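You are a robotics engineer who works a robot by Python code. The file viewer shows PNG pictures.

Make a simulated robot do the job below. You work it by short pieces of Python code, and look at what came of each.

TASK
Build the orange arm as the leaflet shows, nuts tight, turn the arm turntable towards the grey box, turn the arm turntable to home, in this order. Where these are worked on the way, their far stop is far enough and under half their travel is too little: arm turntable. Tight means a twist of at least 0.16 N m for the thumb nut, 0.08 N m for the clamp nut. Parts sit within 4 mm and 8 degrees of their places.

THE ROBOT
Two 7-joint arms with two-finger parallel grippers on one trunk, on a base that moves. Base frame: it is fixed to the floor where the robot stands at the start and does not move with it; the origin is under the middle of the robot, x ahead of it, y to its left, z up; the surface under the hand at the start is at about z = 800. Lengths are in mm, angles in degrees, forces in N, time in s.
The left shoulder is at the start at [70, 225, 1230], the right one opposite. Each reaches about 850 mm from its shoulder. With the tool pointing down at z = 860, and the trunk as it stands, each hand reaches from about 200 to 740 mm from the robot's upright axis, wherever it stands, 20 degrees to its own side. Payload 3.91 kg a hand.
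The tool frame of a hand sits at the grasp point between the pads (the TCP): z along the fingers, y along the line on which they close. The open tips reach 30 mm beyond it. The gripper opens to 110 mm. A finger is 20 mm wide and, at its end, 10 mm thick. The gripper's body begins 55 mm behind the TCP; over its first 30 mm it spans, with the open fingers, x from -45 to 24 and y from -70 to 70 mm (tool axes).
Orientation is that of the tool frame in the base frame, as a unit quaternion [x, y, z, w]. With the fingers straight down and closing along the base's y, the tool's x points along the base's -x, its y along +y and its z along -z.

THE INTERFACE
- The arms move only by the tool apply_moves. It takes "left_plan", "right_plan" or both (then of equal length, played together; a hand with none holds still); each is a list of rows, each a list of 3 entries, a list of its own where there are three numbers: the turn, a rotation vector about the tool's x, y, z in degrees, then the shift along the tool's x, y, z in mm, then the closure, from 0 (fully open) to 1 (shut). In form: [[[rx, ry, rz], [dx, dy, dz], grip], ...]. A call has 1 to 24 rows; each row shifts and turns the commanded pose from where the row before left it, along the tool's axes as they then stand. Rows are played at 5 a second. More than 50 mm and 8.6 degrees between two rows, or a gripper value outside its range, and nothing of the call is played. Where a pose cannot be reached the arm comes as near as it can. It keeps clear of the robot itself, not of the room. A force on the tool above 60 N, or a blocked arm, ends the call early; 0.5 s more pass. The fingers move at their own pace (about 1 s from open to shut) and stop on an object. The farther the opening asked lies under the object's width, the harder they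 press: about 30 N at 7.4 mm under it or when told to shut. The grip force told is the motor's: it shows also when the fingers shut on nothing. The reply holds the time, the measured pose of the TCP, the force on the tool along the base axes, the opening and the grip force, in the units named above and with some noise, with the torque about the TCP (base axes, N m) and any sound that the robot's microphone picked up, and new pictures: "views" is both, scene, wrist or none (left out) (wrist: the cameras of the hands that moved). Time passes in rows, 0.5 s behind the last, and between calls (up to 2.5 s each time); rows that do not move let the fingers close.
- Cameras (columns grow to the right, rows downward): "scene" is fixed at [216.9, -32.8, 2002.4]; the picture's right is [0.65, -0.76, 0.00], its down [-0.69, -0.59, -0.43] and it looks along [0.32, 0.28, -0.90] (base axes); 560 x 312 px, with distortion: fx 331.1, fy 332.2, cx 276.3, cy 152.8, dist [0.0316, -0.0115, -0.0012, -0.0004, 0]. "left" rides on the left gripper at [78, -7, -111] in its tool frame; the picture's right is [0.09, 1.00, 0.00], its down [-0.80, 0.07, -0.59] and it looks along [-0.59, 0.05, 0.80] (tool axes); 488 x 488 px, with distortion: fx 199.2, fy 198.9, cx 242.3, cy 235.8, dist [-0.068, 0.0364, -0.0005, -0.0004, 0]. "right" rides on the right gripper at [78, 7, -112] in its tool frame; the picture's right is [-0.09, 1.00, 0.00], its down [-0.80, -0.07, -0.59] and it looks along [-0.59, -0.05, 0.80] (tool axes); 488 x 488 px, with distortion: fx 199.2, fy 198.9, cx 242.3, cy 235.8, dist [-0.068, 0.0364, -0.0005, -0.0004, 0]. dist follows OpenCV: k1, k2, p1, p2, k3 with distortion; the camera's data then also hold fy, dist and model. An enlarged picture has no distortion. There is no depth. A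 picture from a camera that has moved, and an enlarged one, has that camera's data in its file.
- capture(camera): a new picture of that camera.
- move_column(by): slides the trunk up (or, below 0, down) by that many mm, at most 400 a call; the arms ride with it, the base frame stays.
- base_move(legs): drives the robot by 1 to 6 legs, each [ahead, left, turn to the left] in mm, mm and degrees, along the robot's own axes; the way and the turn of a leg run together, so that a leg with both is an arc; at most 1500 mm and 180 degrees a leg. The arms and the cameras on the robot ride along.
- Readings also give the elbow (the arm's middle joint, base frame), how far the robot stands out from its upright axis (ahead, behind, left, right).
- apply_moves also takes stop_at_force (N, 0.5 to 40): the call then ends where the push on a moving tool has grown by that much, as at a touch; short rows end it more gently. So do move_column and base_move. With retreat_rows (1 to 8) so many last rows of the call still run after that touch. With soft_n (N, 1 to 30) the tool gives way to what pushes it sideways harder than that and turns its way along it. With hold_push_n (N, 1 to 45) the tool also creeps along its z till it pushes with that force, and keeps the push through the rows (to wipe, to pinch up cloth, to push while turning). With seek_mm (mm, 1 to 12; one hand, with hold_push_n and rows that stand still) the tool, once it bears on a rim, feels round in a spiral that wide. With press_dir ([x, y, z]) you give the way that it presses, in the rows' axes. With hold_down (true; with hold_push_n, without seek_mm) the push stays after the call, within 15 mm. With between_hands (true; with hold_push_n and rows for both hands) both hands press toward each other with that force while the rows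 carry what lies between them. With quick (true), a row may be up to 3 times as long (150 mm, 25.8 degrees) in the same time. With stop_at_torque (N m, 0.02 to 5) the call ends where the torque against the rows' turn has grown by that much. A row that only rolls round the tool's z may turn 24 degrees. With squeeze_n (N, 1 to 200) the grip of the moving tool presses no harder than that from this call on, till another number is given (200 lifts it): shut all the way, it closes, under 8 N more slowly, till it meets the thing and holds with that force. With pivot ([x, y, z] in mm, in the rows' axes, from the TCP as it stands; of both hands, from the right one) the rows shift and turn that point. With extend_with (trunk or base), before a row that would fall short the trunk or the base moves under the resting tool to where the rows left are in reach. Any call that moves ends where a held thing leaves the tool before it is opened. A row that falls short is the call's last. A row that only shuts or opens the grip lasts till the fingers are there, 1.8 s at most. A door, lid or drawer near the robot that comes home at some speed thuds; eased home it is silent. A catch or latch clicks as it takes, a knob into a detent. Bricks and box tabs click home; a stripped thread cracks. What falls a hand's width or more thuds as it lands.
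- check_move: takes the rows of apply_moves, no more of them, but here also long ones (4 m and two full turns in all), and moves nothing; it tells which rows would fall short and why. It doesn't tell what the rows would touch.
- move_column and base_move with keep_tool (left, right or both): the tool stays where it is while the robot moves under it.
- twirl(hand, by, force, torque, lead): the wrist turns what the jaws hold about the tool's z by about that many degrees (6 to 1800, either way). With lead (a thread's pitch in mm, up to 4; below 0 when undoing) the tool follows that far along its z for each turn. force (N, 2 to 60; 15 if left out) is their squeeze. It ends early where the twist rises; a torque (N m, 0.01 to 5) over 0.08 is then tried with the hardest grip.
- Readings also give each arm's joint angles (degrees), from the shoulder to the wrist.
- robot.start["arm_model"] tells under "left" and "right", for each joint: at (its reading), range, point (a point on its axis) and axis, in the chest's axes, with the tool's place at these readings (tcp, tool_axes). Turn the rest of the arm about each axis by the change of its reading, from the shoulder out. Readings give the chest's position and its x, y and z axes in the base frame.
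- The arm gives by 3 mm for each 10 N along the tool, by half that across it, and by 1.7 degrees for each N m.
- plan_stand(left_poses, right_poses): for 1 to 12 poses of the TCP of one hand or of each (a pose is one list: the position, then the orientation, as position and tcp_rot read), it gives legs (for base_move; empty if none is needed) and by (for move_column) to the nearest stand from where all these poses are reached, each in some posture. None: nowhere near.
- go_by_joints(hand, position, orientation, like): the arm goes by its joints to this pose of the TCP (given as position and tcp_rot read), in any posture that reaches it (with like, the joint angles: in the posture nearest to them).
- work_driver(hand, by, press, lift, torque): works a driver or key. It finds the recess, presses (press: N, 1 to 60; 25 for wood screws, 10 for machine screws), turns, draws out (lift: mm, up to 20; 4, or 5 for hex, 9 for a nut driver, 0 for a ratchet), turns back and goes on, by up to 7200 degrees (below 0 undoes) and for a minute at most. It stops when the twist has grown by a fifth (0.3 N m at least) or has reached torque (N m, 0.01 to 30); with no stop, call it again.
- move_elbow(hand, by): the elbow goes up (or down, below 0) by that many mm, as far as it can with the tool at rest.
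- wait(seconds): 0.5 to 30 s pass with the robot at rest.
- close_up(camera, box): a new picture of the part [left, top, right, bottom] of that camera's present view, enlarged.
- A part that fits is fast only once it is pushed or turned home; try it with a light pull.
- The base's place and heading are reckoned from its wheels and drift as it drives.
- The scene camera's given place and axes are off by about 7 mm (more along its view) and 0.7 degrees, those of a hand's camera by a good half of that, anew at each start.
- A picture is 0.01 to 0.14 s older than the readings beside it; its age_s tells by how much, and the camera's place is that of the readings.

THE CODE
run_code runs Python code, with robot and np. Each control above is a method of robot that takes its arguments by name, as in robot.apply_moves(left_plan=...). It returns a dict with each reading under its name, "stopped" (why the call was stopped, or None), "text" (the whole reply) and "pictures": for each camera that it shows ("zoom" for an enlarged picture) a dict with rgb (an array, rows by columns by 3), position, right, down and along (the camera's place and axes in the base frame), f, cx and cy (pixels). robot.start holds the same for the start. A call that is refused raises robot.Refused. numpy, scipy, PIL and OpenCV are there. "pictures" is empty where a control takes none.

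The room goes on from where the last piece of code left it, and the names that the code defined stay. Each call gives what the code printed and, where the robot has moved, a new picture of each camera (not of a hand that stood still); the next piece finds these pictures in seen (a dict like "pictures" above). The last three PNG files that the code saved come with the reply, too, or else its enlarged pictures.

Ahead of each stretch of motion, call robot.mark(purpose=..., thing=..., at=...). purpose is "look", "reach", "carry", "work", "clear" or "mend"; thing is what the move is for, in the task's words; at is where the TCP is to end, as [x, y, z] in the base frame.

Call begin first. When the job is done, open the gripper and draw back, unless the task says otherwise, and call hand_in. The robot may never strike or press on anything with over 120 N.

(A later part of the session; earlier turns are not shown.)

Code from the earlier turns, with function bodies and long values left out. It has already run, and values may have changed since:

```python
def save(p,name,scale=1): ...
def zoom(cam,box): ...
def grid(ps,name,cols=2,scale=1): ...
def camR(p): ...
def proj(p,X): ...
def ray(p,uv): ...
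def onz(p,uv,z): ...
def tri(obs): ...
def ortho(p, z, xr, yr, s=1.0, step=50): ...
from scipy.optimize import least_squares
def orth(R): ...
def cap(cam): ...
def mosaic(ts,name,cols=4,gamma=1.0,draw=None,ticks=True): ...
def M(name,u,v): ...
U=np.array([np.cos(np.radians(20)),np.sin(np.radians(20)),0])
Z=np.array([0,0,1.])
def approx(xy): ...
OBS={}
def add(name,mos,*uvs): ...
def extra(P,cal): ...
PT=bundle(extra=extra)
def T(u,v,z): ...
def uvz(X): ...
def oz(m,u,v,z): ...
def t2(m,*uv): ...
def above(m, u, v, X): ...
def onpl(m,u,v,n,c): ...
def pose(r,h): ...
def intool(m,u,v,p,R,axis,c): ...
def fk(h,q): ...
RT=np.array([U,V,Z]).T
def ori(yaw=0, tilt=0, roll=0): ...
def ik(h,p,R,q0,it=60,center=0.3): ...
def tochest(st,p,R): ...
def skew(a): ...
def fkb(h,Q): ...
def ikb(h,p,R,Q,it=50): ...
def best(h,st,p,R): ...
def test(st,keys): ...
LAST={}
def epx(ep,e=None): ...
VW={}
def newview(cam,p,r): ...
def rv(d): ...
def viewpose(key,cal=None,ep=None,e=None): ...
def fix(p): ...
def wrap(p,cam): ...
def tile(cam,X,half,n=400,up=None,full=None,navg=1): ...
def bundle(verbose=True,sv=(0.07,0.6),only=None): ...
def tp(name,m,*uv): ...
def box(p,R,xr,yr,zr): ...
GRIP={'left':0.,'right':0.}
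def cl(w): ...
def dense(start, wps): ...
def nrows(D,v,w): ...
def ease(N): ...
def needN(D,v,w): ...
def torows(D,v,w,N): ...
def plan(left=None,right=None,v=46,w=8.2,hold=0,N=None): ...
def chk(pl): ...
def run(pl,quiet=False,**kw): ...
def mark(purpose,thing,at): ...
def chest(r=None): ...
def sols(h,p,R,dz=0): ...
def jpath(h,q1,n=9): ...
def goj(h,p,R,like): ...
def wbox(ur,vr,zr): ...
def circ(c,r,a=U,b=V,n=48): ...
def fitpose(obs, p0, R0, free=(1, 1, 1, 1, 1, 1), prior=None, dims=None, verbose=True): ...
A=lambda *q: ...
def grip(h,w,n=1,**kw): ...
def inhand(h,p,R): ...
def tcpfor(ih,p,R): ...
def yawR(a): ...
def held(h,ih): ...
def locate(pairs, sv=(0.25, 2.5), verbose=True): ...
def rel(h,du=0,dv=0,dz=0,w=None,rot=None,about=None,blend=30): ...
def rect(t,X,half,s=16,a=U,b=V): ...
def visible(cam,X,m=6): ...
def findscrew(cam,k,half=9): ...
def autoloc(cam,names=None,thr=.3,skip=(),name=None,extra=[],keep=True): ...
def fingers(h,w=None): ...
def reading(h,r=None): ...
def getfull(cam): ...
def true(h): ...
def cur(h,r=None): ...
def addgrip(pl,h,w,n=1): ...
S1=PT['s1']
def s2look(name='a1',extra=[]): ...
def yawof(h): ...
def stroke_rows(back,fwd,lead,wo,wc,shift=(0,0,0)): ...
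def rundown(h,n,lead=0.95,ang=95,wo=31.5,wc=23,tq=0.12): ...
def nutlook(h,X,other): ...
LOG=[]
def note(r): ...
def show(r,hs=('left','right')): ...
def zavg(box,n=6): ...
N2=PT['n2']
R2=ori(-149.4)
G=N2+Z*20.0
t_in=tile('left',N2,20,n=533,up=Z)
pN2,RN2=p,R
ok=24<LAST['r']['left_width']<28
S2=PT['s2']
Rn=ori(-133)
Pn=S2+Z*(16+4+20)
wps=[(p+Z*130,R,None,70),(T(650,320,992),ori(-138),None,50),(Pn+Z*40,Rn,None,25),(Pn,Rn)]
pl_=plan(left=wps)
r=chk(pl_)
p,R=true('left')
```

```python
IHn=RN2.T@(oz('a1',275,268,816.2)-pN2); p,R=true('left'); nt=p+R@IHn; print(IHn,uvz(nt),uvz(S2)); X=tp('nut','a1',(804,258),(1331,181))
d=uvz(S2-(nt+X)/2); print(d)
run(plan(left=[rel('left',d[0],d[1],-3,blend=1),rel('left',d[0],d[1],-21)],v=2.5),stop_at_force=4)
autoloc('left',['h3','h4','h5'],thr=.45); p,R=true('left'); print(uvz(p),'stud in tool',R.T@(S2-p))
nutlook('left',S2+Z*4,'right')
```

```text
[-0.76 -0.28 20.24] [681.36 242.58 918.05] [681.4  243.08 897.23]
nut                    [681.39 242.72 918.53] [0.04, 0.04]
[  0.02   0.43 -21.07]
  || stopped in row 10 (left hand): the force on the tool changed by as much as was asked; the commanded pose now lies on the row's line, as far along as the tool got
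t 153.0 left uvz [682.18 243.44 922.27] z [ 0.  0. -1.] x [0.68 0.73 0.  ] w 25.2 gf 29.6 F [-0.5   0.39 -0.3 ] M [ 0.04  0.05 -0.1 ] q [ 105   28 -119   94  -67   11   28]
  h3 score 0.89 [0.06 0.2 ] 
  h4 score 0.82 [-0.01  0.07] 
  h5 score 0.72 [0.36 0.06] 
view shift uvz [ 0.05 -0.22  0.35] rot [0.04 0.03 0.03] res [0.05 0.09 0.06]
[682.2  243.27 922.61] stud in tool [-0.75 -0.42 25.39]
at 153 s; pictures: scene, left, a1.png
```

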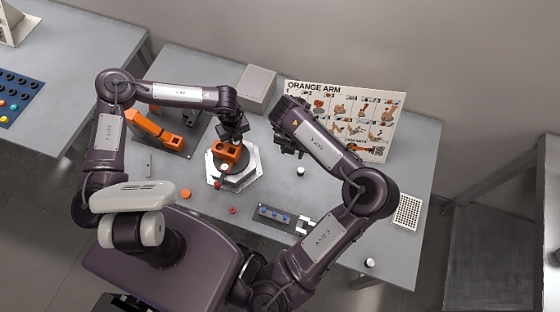

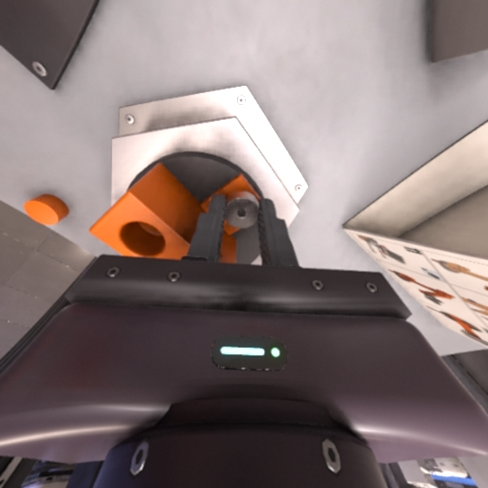

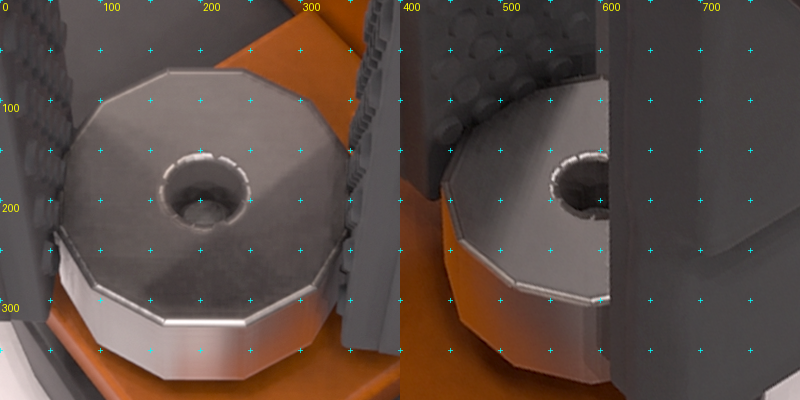

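```python
p,R=true('left'); mark('work','thumb nut',p-Z*3)
d=rv([0,0,-94])@np.array([-0.6,-0.3,0])
rows=[[[0,0,23.5],[0,0,0.06],cl(23)]]*4+[[[0,0,0],[0,0,0],cl(31.5)]]+[[[0,0,-23.5],[float(d[0]),float(d[1]),0],cl(31.5)]]+[[[0,0,-23.5],[0,0,0],cl(31.5)]]*3+stroke_rows(0,94,.9,31.5,23)
run({'left_plan':rows},quiet=True)
for i in range(3): run({'left_plan':stroke_rows(94,94,.9,31.5,23)*2},quiet=True)
def tstroke(h,back,fwd,wo,wc,tq,step=12,lead=.9):
    nb=int(np.ceil(back/23.9)); nf=int(np.ceil(fwd/step))
    run({h+'_plan':[[[0,0,0],[0,0,0],cl(wo)]]*(LAST['r'][h+'_width']<wo-2)+[[[0,0,-back/nb],[0,0,0],cl(wo)]]*nb+[[[0,0,0],[0,0,0],cl(wc)]]},quiet=True)
    return run({h+'_plan':[[[0,0,fwd/nf],[0,0,lead*fwd/360/nf],cl(wc)]]*nf},stop_at_torque=tq)
for i in range(6):
    r=tstroke('left',94,94,31.5,20.5,0.2,step=16)
    if r['stopped'] or abs(r['left_moment'][2])>0.15: break
print(yawof('left'))
autoloc('right',['h1','h2','h3','h4'],thr=.45); nutlook('left',S2+Z*2.6,'right')
```

```text
t 179.8 left uvz [681.87 243.76 918.27] z [ 0. -0. -1.] x [ 0.68 -0.73  0.  ] w 25.3 gf 16.4 F [ 0.44 -0.26  0.  ] M [-0.01  0.04  0.  ] q [ 110   26 -126   96  -60   15  -63]
t 184.6 left uvz [681.77 243.8  918.67] z [ 0.01 -0.01 -1.  ] x [ 0.68 -0.73  0.01] w 25.2 gf 16.3 F [ 1.51 -1.4  -0.1 ] M [-0.   -0.06  0.02] q [ 109   26 -126   96  -61   14  -64]
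t 189.3 left uvz [681.52 243.99 918.77] z [ 0.   -0.01 -1.  ] x [ 0.68 -0.73  0.01] w 25.5 gf 16.2 F [ 0.73 -1.22  0.4 ] M [-0.03  0.    0.02] q [ 109   26 -126   96  -61   14  -64]
  || stopped in row 6 (left hand): the torque grew by the amount asked; the commanded pose is now the measured one
t 194.2 left uvz [682.99 243.04 918.37] z [ 0.01 -0.   -1.  ] x [ 0.77 -0.64  0.01] w 25.4 gf 16.4 F [ 0.54 -1.15 -0.2 ] M [ 0.04 -0.03 -0.24] q [ 108   27 -124   95  -63   13  -57]
-219.91543745711772
  h1 score 0.67 [ 0.2  -0.84] 
  h2 score 0.75 [-0.12 -0.73] 
  h3 score 0.86 [-0.4  -0.96] 
  h4 score 0.85 [-0.43 -1.24] 
view shift uvz [0.33 0.33 1.11] rot [ 0.   -0.01  0.01] res [0.04 0.01 0.04 0.04]
at 194 s; pictures: scene, left, a1.png
```

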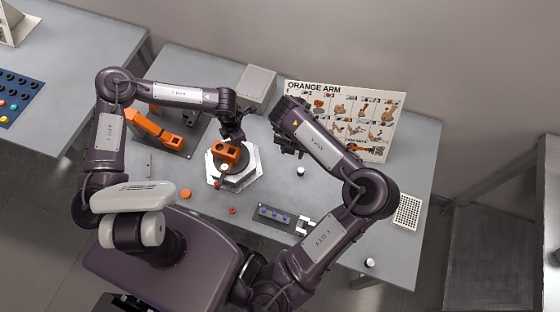

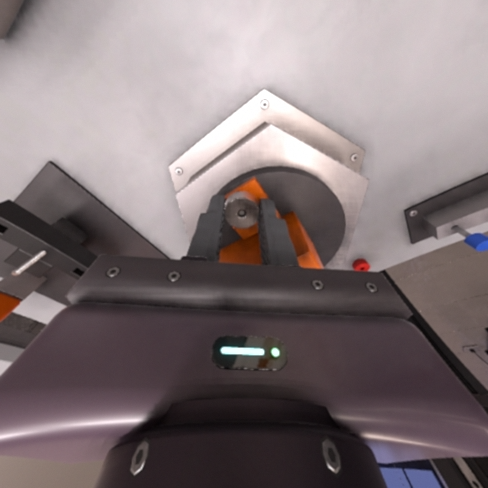

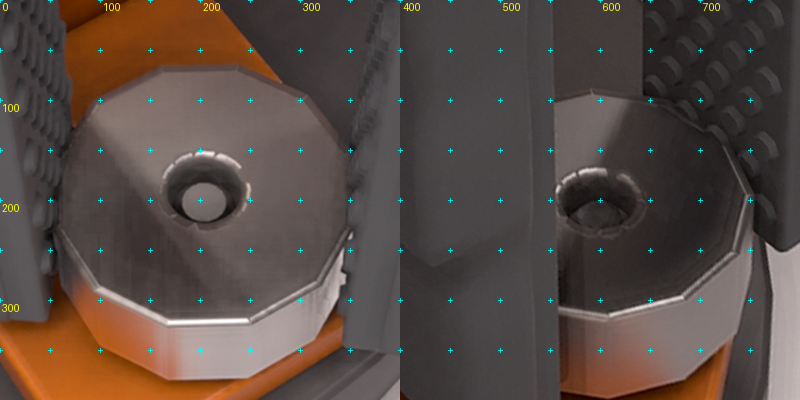

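```python
r=run({'left_plan':[[[0,0,2],[0,0,0],cl(20.5)]]*4+[[[0,0,0],[0,0,0],cl(20.5)]]*2}); print(yawof('left'))
nutlook('left',S2+Z*2.6,'right')
```

```text
t 195.5 left uvz [682.74 243.23 918.47] z [ 0.01 -0.01 -1.  ] x [ 0.68 -0.73  0.01] w 25.1 gf 16.2 F [-0.5  -0.14 -0.16] M [ 0.01 -0.01  0.3 ] q [ 108   26 -124   95  -62   14  -64]
-226.9510554251363
at 196 s; pictures: scene, left, a1.png
```

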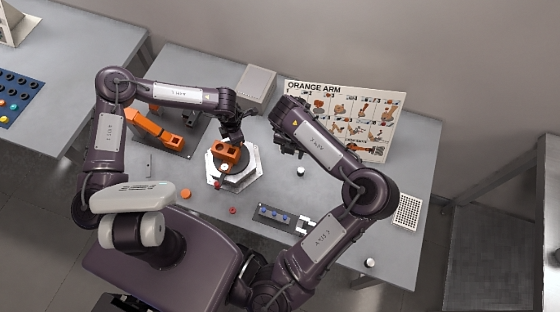

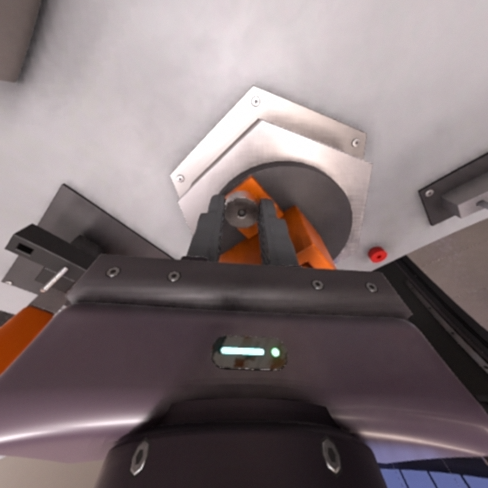

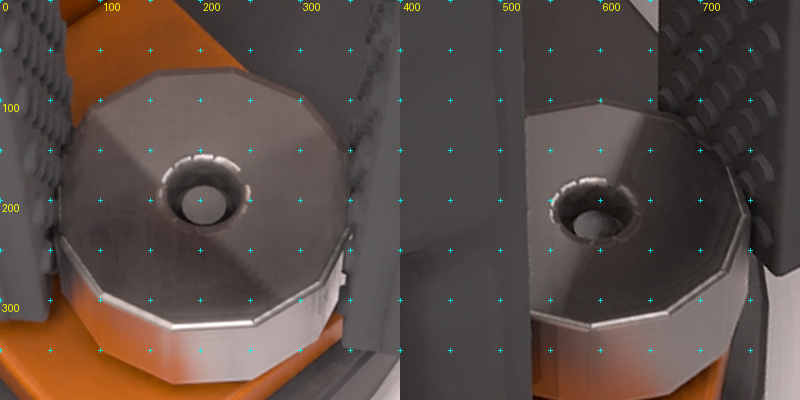

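```python
print(uvz(chest()[0]))
def margin(h,p,R,dz=0):
    Q,m,pts=sols(h,p,R,dz); s=(Q[:,1]<88)&(Q[:,2]<-30)
    if not s.any(): return 'none'
    i=np.argmax(np.where(s,m,-99)); return '%3.0f %s'%(m[i],Q[i].round(0).astype(int))
K=[('m1 pick','right',T(683,-18,864),ori(180)),('m1 put','right',T(627,281,965),ori(180)),('m1 put hi','right',T(627,281,1010),ori(180)),
('UA pick','left',T(741,600,1005),ori(-90)),('UA lift','left',T(741,600,1070),ori(-90)),('UA pick20','left',T(741,605,1005),ori(-90,20)),('UA lift20','left',T(741,605,1070),ori(-90,20)),('UA pick r20','left',T(741,595,1005),ori(-90,-15)),('UA put','left',T(627,195,1130),ori(-90)),
('FA pick','left',T(625,630,970),ori(-90)),('FA lift','left',T(625,630,1030),ori(-90)),('FA put','left',T(627,175,1170),ori(-90)),('cap1','left',T(451,360,840),ori(-90))]
for n,h,p,R in K: print('%-10s'%n,' | '.join(margin(h,p,R,dz) for dz in (0,120,200)))
```

```text
[ 174.18  155.07 1230.16]
m1 pick     23 [  98   21 -124   82  -61   12  -33] |  27 [  80   16 -120   65  -56    4  -42] |  31 [  66   10 -116   46  -53    2  -53]
m1 put       2 [  98  -21 -102   57  -81   15  -16] | none |   0 [  31  -23  -38   48  -35  -85 -107]
m1 put hi    2 [ 106  -21 -103   59  -82   22  -15] |   1 [  84  -22 -100   50  -81    1  -23] | none
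UA pick      8 [ 121   53 -139   66  -76   26   14] |  17 [  98   55 -124   61  -67   17   13] |  25 [  85   50 -121   52  -59   18   13]
UA lift      2 [ 129   49 -143   63  -82   31   10] |   9 [ 108   56 -127   64  -75   19   12] |  18 [  95   54 -124   59  -66   17   13]
UA pick20    6 [ 113   52 -137   49  -78   49   -1] |  18 [  92   52 -125   44  -66   44    2] |  25 [  77   45 -122   30  -57   49    2]
UA lift20  none |   9 [ 108   53 -138   51  -67   49    5] |  21 [  90   52 -126   43  -63   45    3]
UA pick r20   3 [ 119   51 -134   71  -81   10   21] |  14 [ 100   50 -128   67  -70    4   23] |  22 [  87   46 -125   58  -62    3   22]
UA put      21 [ 143   19 -126  105  -63   44   86] |  20 [ 122   22 -121  106  -64   23   86] |  23 [ 112   21 -124  104  -60   14   86]
FA pick      1 [ 136   80 -142   90  -83    7   12] |  19 [ 101   78 -127   85  -65    5   13] |  30 [  79   72 -116   77  -54    5   12]
FA lift    none |   9 [ 117   81 -132   89  -75    5   12] |  22 [  96   77 -124   83  -62    4   13]
FA put      20 [ 147   15 -125   99  -64   51   85] |  23 [ 131   17 -124  105  -60   32   90] |  24 [ 118   17 -123  104  -60   20   89]
cap1         9 [ 64  69 -96 135 -74 -28  68] |  28 [ 44  62 -95 116 -53 -37  47] |  43 [ 35  55 -94 101 -41 -36  35]
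at 196 s; pictures: none, as the robot has not moved
```

```python
K=[]
for t in (15,22,30):
    R=ori(90,t); K+=[('m1 put %d'%t,'right',T(627,281,935)-30*R[:,2],R),('m1 hi %d'%t,'right',T(627,281,980)-30*R[:,2],R),('m2 put %d'%t,'right',T(627,225,1160)-30*R[:,2],R)]
R=ori(90,22); K+=[('m1 pick','right',T(683,-18,834)-30*R[:,2],R),('m2 pick','right',T(443,-341,834)-30*R[:,2],R)]
for n,h,p,R in K: print('%-10s'%n,' | '.join(margin(h,p,R,dz) for dz in (0,120,170)))
```

```text
m1 put 15   18 [  97   -5 -101   77  -65   13   79] |  17 [ 74  -6 -94  64 -67  -7  63] |  15 [ 63  -8 -87  56 -67 -17  51]
m1 hi 15    18 [ 104   -5 -101   78  -66   19   82] |  17 [ 84  -6 -99  70 -66   2  71] |  17 [ 74  -6 -94  64 -67  -7  62]
m2 put 15   26 [ 137    3 -111   84  -56   50   90] |  27 [ 120    4 -109   90  -56   32   89] |  27 [ 114    4 -110   90  -55   25   87]
m1 put 22   25 [  95    2 -100   82  -59   11   79] |  22 [ 71   0 -92  70 -62  -6  60] |  21 [ 62  -2 -88  62 -60 -12  50]
m1 hi 22    25 [ 102    2 -101   84  -59   17   83] |  24 [ 82   1 -98  76 -59   2  70] |  23 [ 71   0 -92  70 -61  -7  59]
m2 put 22   33 [ 134   10 -109   90  -49   46   93] |  34 [ 118   11 -109   95  -50   29   89] |  34 [ 111   11 -109   94  -50   22   86]
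m1 put 30   31 [ 91   8 -99  87 -52   9  77] |  29 [ 70   6 -94  75 -53  -2  58] |  27 [ 62   4 -90  68 -52  -6  49]
m1 hi 30    32 [  99    9 -100   90  -51   15   82] |  30 [ 80   7 -99  81 -50   3  68] |  29 [ 68   6 -91  74 -54  -5  56]
m2 put 30   39 [ 130   17 -108   95  -44   42   95] |  37 [ 116   17 -110   99  -42   26   89] |  37 [ 105   18 -105   98  -47   19   82]
m1 pick     32 [  89   37 -112   83  -52   18   44] |  37 [  73   30 -110   66  -45   16   35] |  39 [  65   25 -107   55  -45   16   28]
m2 pick    none |  38 [  63   81 -109   80  -46   25   -5] |  43 [  51   74 -103   71  -41   27   -5]
at 196 s; pictures: none, as the robot has not moved
```

```python
p,R=true('left'); mark('clear','thumb nut',p+Z*150)
grip('left',34,quiet=True)
r=note(robot.move_column(by=150)); show(r)
Rm=ori(90,15); M1=PT['m1']; Gm=M1-Z*7-30*Rm[:,2]
UAtop=T(741,595.8,1004)
Lw=[(T(725,470,1085),ori(-140),60,80),(UAtop+T(0,0,52),ori(-90),68)]
Rw=[(T(675,-35,1010),ori(-245,8),46,60),(Gm-Rm[:,2]*32,Rm,44)]
pl_=plan(left=Lw,right=Rw); r=chk(pl_)
if 'would fall short' not in r['text']:
    mark('reach','motor',Gm); run(pl_)
autoloc('left',thr=.45); autoloc('right',thr=.45)
mosaic([tile('right',M1,25,n=533,up=Z),tile('left',UAtop,40,n=533,up=U),tile('left',T(741,625,900),70,n=533,up=U)],'a1',3,gamma=.8,draw=[circ(M1,13)])
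```

```text
t 198.7 left uvz [ 683.65  243.36 1069.97] z [ 0.   -0.01 -1.  ] x [ 0.68 -0.74  0.01] w 34.4 gf 0.0 F [-0.29  0.96 -0.6 ] M [-0.01 -0.02  0.  ] q [ 109   26 -125   96  -61   14  -64]
t 198.7 right uvz [ 644.     12.51 1209.61] z [-0.  0. -1.] x [ 1.    0.01 -0.  ] w 46.3 gf 0.2 F [0.61 0.2  0.  ] M [0.01 0.02 0.01] q [ 125   24 -118  100  -72   29  -23]
19 rows: every row is in reach
t 203.9 left uvz [ 738.81  595.59 1055.31] z [ 0.01 -0.   -1.  ] x [ 0.  1. -0.] w 67.6 gf 0.1 F [-0.05  0.44  1.  ] M [-0.04  0.    0.  ] q [ 100   58 -120   65  -72   14   13]
t 203.9 right uvz [681.22 -33.87 896.62] z [-0.    0.26 -0.97] x [-0.   -0.97 -0.26] w 44.1 gf 0.1 F [-0.26 -0.44  0.9 ] M [-0.    0.02  0.06] q [  77   28 -114   69  -48   11   39]
  h5 score 0.20 [-3.53  4.82] no
  rs2 score 0.01 [ 0.37 -0.68] no
  rs3 score 0.80 [ 2.83 -0.59] 
  rs1 score 0.58 [-2.18 -0.18]
at 204 s; pictures: scene, right, left, a1.png
```

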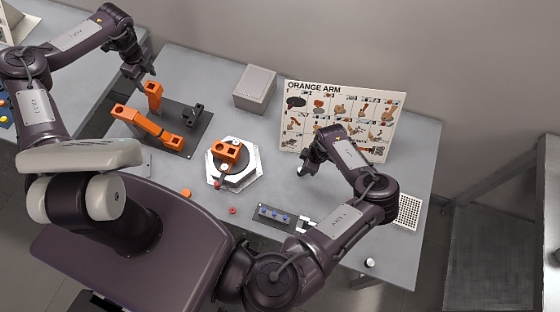

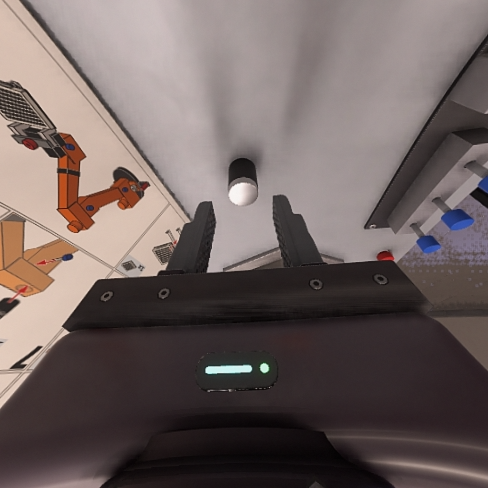

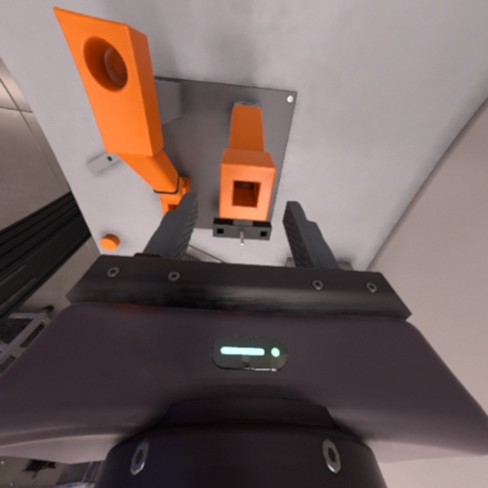

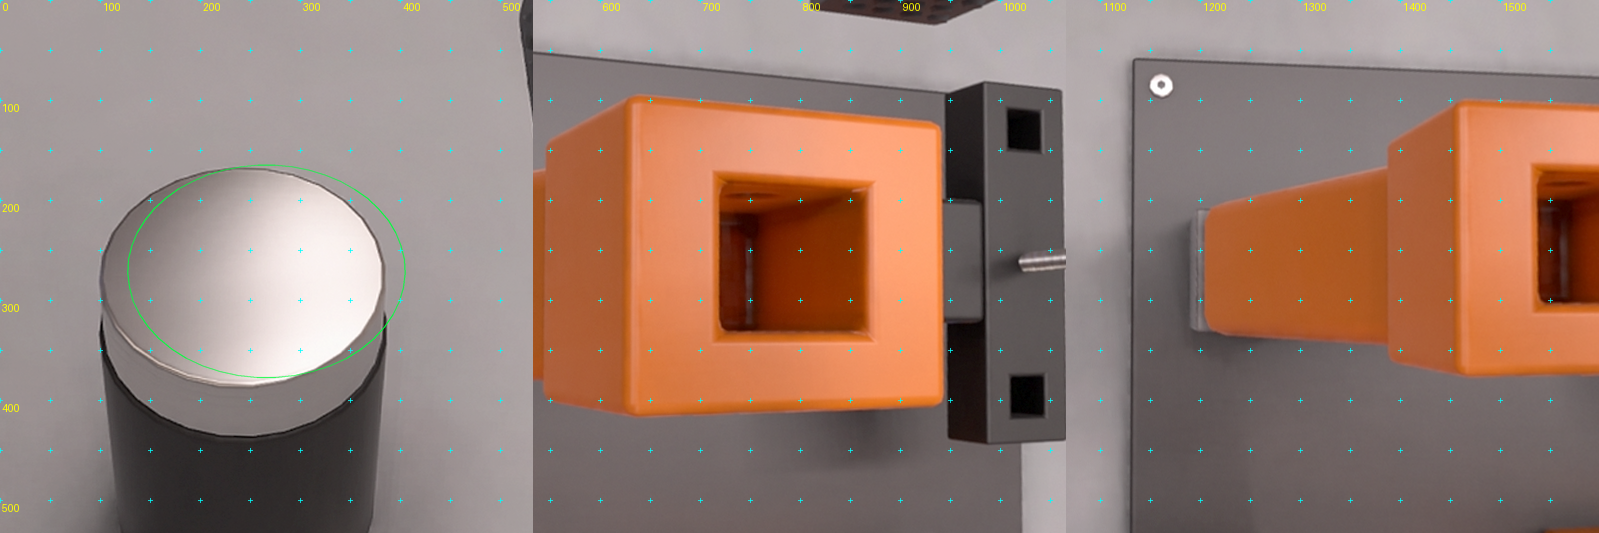

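```python
locate([(M1,A(242,276))]+[(PT['rs1'],OBS['rs1'][-1])],sv=(.12,1.5))
UAobs={'left':[A(*q) for q in [(712,170),(876,181),(876,341),(712,342),(630,95),(941,121),(943,406),(628,416)]]}
f=getfull('right'); o,d=ray(f,[75,170]); X=o+d*230
mosaic([tile('right',X,85,n=1300,up=Z)],'a2',1,ticks=False)
mark('reach','motor',Gm)
run(addgrip(plan(right=[(Gm,Rm,40)],v=14),'right',0))
autoloc('right',['rs1'],thr=.45)
mosaic([tile('right',M1-Z*12,32,n=700,up=Z)],'a1',1,gamma=.8)
```

```text
view shift uvz [2.14 0.69 0.47] rot [-0.04 -0.1   0.08] res [0.14 0.11]
t 205.5 right uvz [683.84 -25.14 864.01] z [ 0.    0.26 -0.96] x [ 0.   -0.96 -0.26] w 25.5 gf 30.5 F [ 1.16 -1.49  2.5 ] M [-0.   -0.03 -0.03] q [  74   25 -116   65  -44   12   39]
  rs1 score 0.59 [-0.06  1.77]
at 206 s; pictures: scene, right, a2.png, a1.png
```

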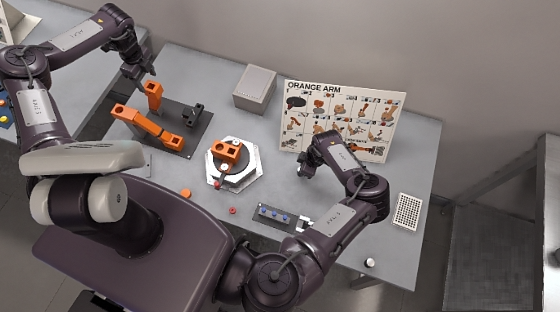

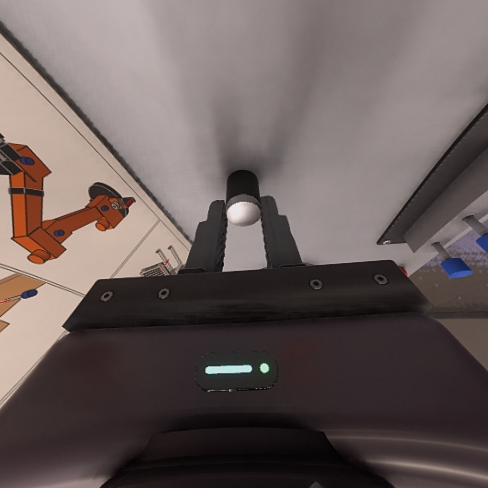

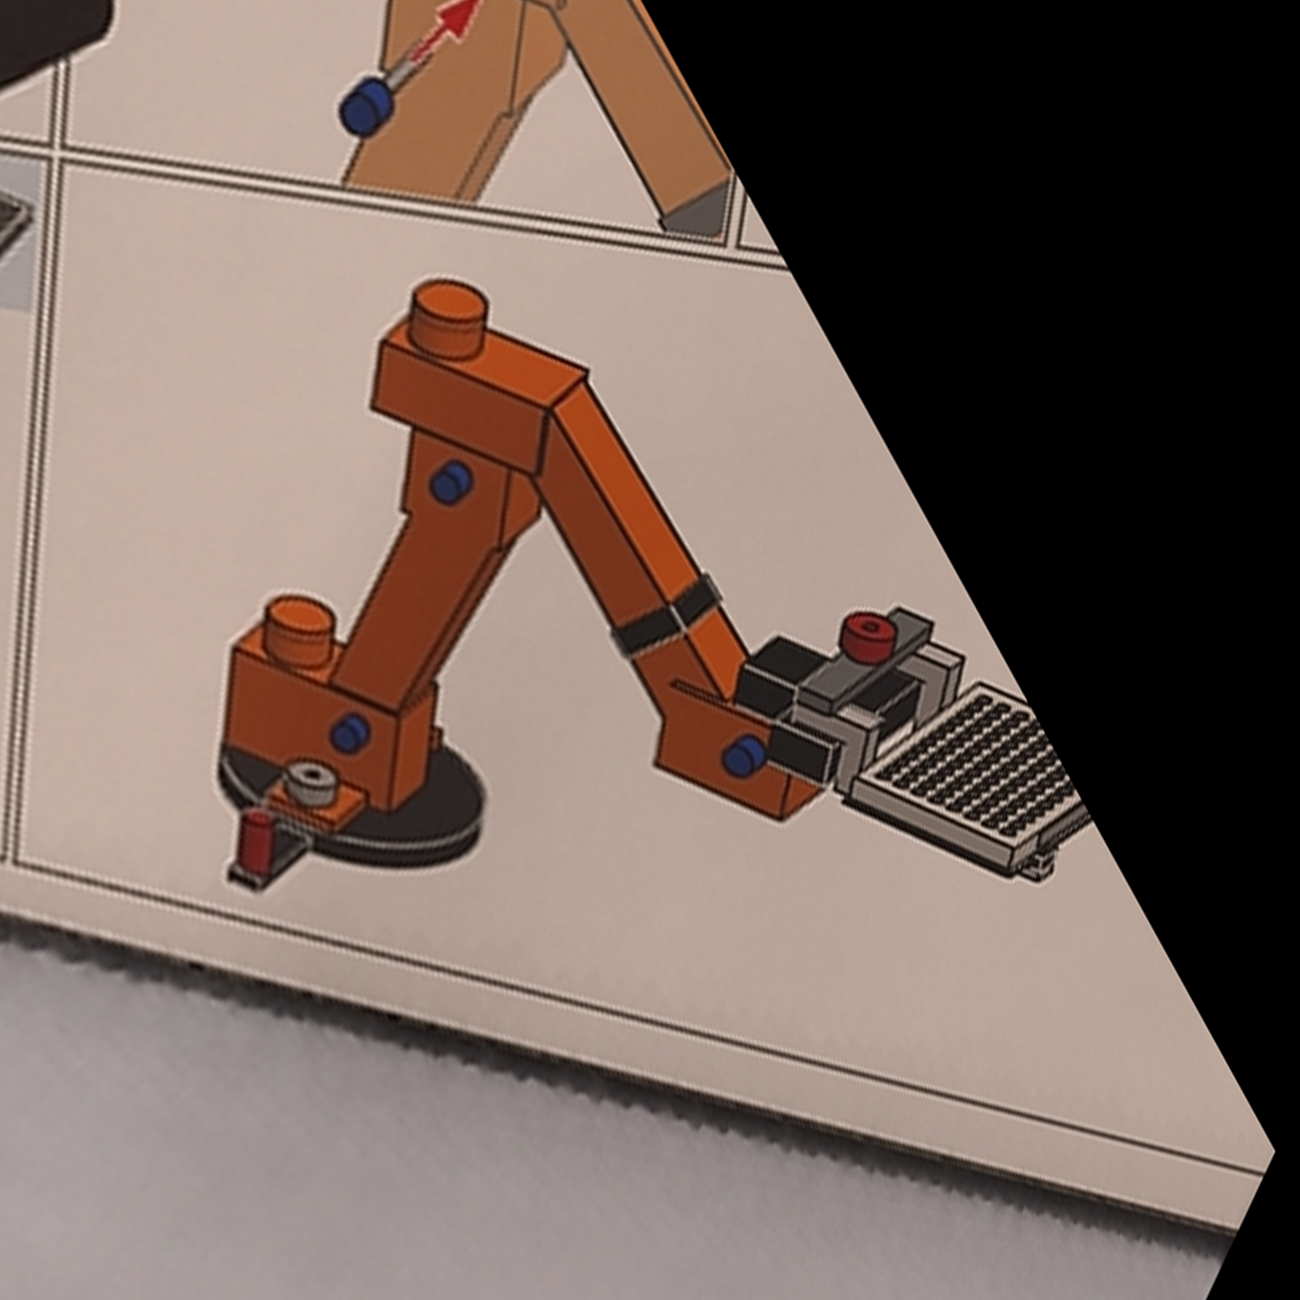

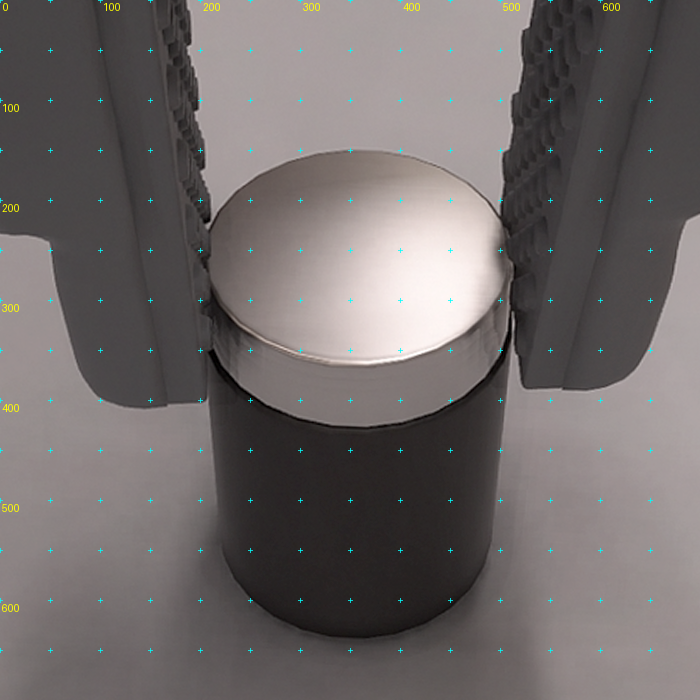

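```python
mt=oz('a1',360,256,841.66); print(uvz(mt),np.linalg.norm(oz('a1',208,262,841.66)-oz('a1',513,256,841.66)))
IHm=inhand('right',mt,RT); print(IHm[0])
RH=T(627.4,280.8,932.8)
Pp,Rp=tcpfor(IHm,RH+Z*(41+7),RT); p,R=true('right')
wps=[(p+T(-5,10,110),R,None,70),(Pp+T(8,-90,22),Rp,None,60),(Pp+T(0,-8,10),Rp,None,10),(Pp,Rp)]
pl_=plan(right=wps); r=chk(pl_)
if 'would fall short' not in r['text']:
    mark('carry','motor',Pp-Z*37); run(pl_)
autoloc('right',thr=.45)
mt,Rmt=held('right',IHm); print(uvz(mt))
dr=[circ(mt,13.2),circ(mt-41*Rmt[:,2],13.8),circ(RH,15.2)]
mosaic([tile('right',RH+Z*15,45,n=800,up=Z),tile('scene',RH+Z*10,45,n=800,up=U,navg=2)],'a1',2,gamma=.8,draw=dr)
```

```text
[684.02 -17.9  841.66] 26.316202793840247
[-1.15 -0.11 23.47]
11 rows: every row is in reach
t 208.2 right uvz [ 625.07  272.82 1002.38] z [ 0.    0.26 -0.96] x [ 0.   -0.96 -0.26] w 25.5 gf 29.9 F [-0.23 -0.34 -0.6 ] M [ 0.04 -0.01  0.02] q [  83   -6 -105   71  -60    2   72]
  h3 score 0.77 [-1.05 -0.43] 
  h4 score 0.30 [-6.25 -5.19] no
  h5 score 0.15 [ 4.42 -1.96] no
  h6 score 0.00 [-0.13 -6.62] no
  rs2 score 0.56 [4.66 3.35] 
view shift uvz [-0.11 -0.16  0.79] rot [-0.37 -0.19  1.22] res [0.18 0.18]
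[623.12 279.33 980.13]
at 208 s; pictures: scene, right, a1.png
```

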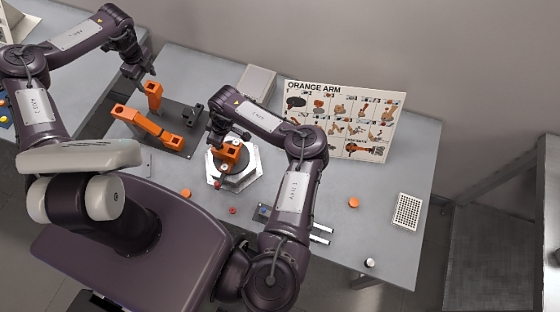

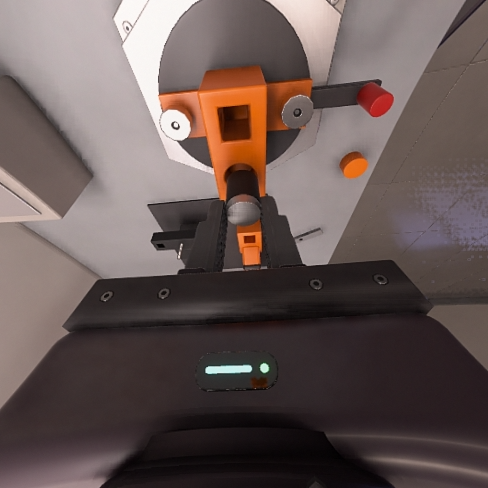

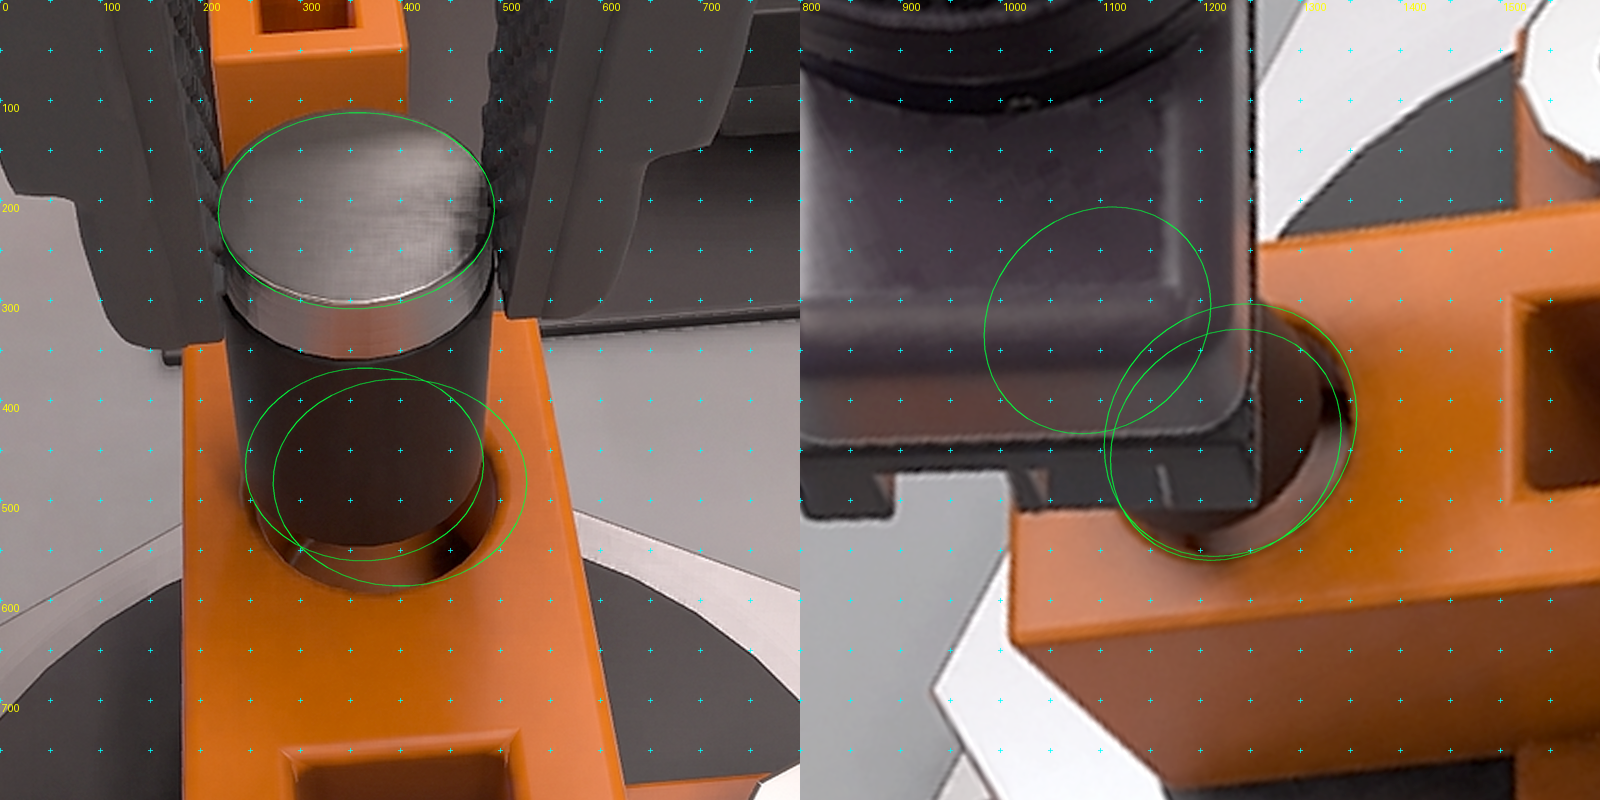

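```python
def drop(name,cam):
    k=getfull(cam)['key']; OBS[name]=[o for o in OBS[name] if o[0]['key']!=k]; VW[k]['e']=np.zeros(6)
drop('rs2','right')
def fitcirc(obs,c0,r0,n=Z,rw=0.3,cw=(.01,.01,.01),name=''):
    rs=[ray(*o) for o in obs]
    def res(x):
        r=[]
        for o,d in rs:
            X=o+d*((x[:3]-o)@n)/(d@n); r.append(np.linalg.norm(X-x[:3])-x[3])
        return np.r_[r,rw*(x[3]-r0),uvz(x[:3]-c0)*np.array(cw)]
    s=least_squares(res,np.r_[c0,r0]); print(name,'centre',uvz(s.x[:3]),'r %.2f'%s.x[3],'rms %.2f'%np.sqrt(np.mean(s.fun[:len(rs)]**2))); return s.x[:3]
holeR=[A(*q) for q in [(240,490),(262,555),(310,584),(375,595),(440,582),(490,545),(510,485),(490,425)]]
holeS=[A(*q) for q in [(1262,298),(1320,322),(1354,380),(1352,440),(1320,505),(1270,548),(1210,563),(1150,545),(1120,510)]]
motR=[A(*q) for q in [(252,485),(270,515),(310,539),(360,546),(410,538),(455,510),(476,472)]]
motS=[A(*q) for q in [(1292,342),(1315,380),(1318,420),(1300,470),(1260,510),(1220,527),(1180,528),(1150,512)]]
PT['k1']=S1+Z*2.6; PT['k2']=S2+Z*2.5
mosaic([tile('right',PT[k],14,up=U) for k in ('k1','k2','hd','h3')]+[tile('scene',PT[k],14,up=U) for k in ('k1','k2','hd')],'a2',4,gamma=.8)
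```

```text
at 208 s; pictures: a2.png
```

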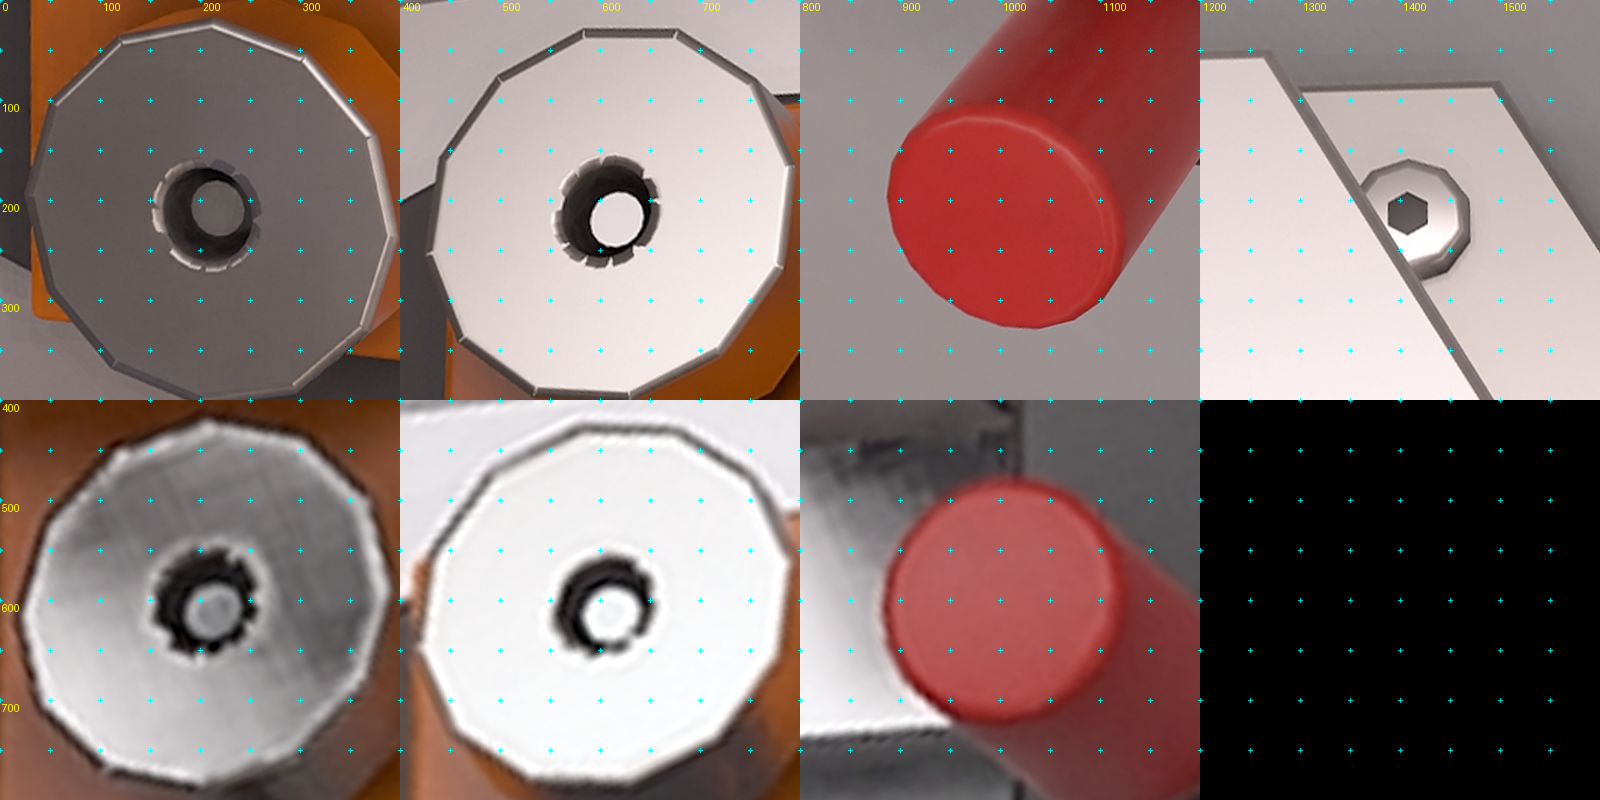

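```python
B=lambda *q:M('a2',*q)
locate([(S1,B(217,208)),(S2,B(617,219)),(PT['hd'],B(1003,219)),(PT['h3'],B(1407,213))],sv=(.15,1.5))
re=lambda L:[(fix(p),uv) for p,uv in L]
RH=fitcirc(re(holeR+holeS),RH,15.3,name='socket'); mb=fitcirc(re(motR+motS),RH+Z*7,13.7,name='motor bottom')
mt,Rmt=held('right',IHm); print('top',uvz(mt),uvz(Rmt[:,2]*100))
```

```text
view shift uvz [ 0.69  0.59 -0.6 ] rot [-0.01 -0.09 -0.  ] res [0.02 0.07 0.04 0.06]
socket centre [627.19 280.74 934.  ] r 15.91 rms 0.29
motor bottom centre [625.81 280.34 940.14] r 12.95 rms 0.23
top [626.04 280.65 979.42] [  0.12  -0.04 100.  ]
at 208 s; pictures: none, as the robot has not moved
```

```python
run(plan(right=[rel('right',1.25,0.3,-3,blend=1),rel('right',1.25,0.3,-42)],v=4),stop_at_force=6)
mt,Rmt=held('right',IHm); print('top',uvz(mt))
mosaic([tile('right',RH+Z*5,40,n=800,up=Z),tile('scene',RH+Z*5,45,n=800,up=U,navg=2)],'a1',2,gamma=.8)
```

```text
|| stopped in row 11 (right hand): the force on the tool changed by as much as was asked; the commanded pose now lies on the row's line, as far along as the tool got
t 211.0 right uvz [628.01 272.71 969.08] z [ 0.    0.26 -0.96] x [ 0.   -0.96 -0.26] w 25.5 gf 29.9 F [ 0.09 -0.35 -0.5 ] M [ 0.01  0.02 -0.01] q [  80   -7 -107   67  -57    2   70]
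top [628.18 279.95 946.72]
at 211 s; pictures: scene, right, a1.png
```

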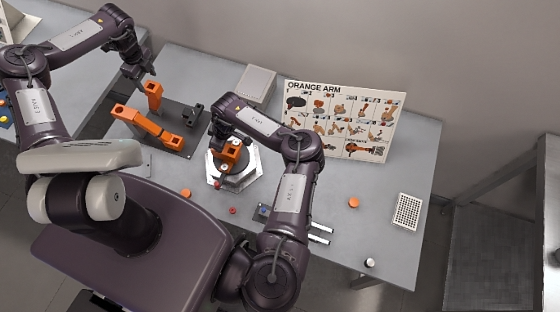

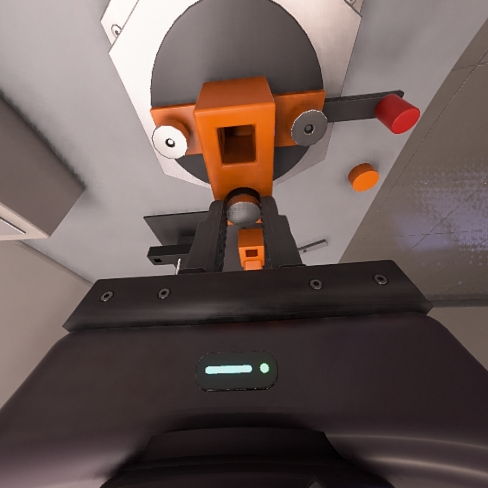

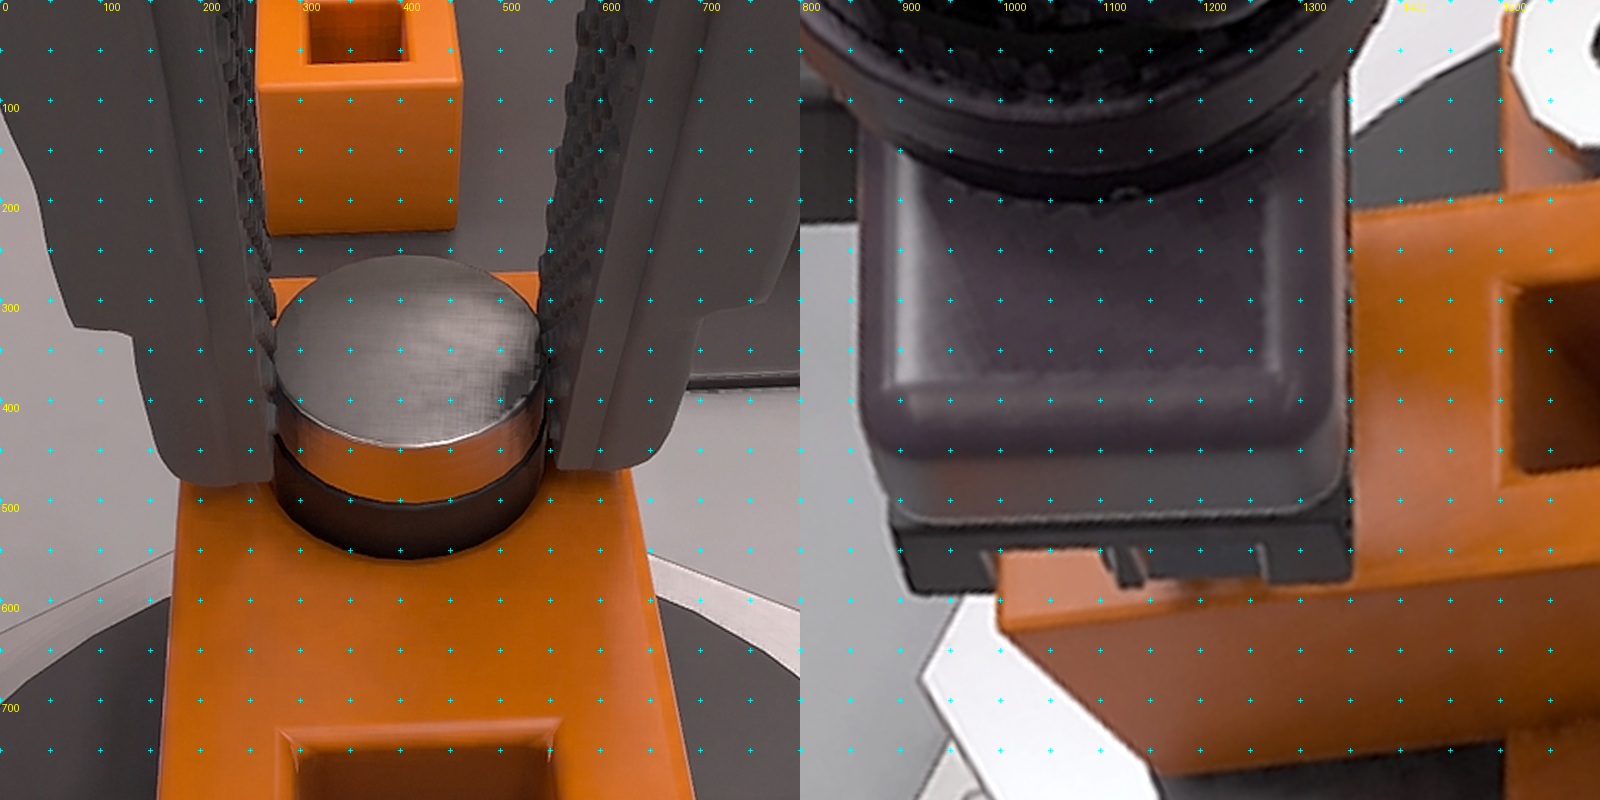

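```python
def push(h,dirw,n,rows=6,**kw):
    p,R=true(h); d=R.T@np.array(dirw,float)
    return run({h+'_plan':[[[0,0,0],[0,0,0],GRIP[h]]]*rows},hold_push_n=n,press_dir=[float(x) for x in d],**kw)
mark('work','motor',true('right')[0]-Z*1)
r=push('right',-Z,15)
mosaic([tile('right',RH+Z*5,40,n=800,up=Z)],'a2',1,gamma=.8)
```

```text
t 212.4 right uvz [627.79 273.   968.78] z [ 0.01  0.27 -0.96] x [ 0.   -0.96 -0.27] w 25.5 gf 30.2 F [-0.93 -1.74 13.25] M [0.08 0.08 0.01] q [  80   -7 -107   66  -56    2   69]
at 212 s; pictures: scene, a2.png
```

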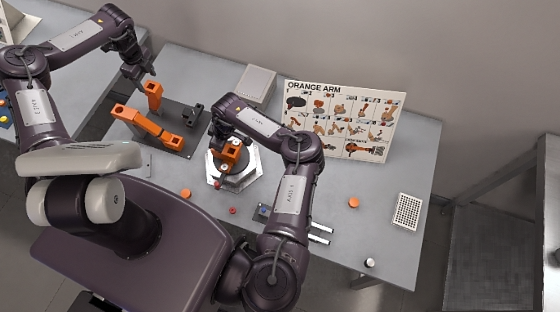

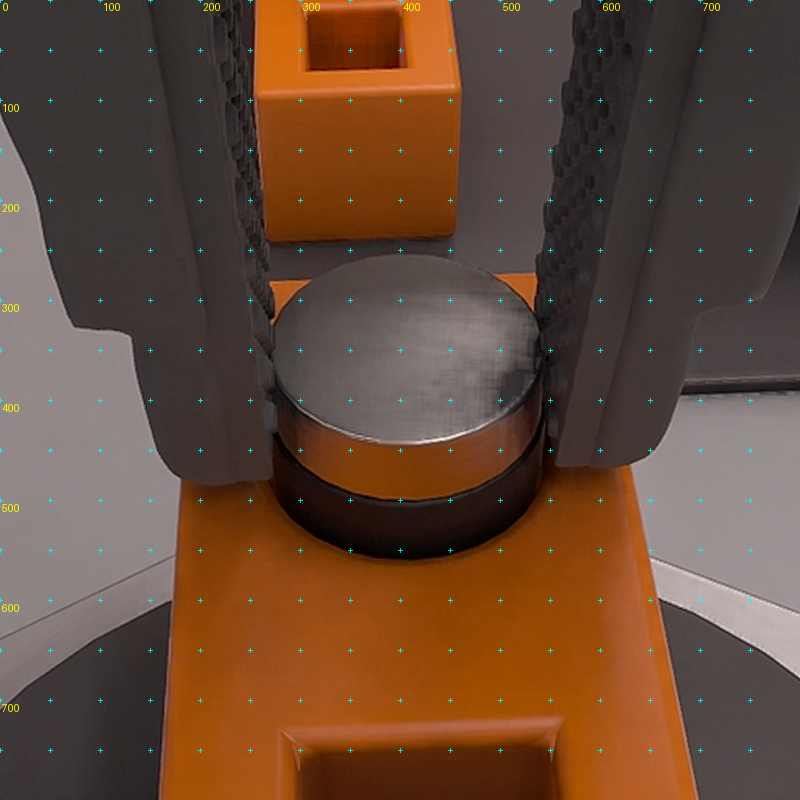

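```python
grid([zavg([378.5,111,393.5,119.4],8),zavg([378.5,113,401,125.6],8)],'l1.png',1,2.2)
```

```text
at 212 s; pictures: l1.png
```

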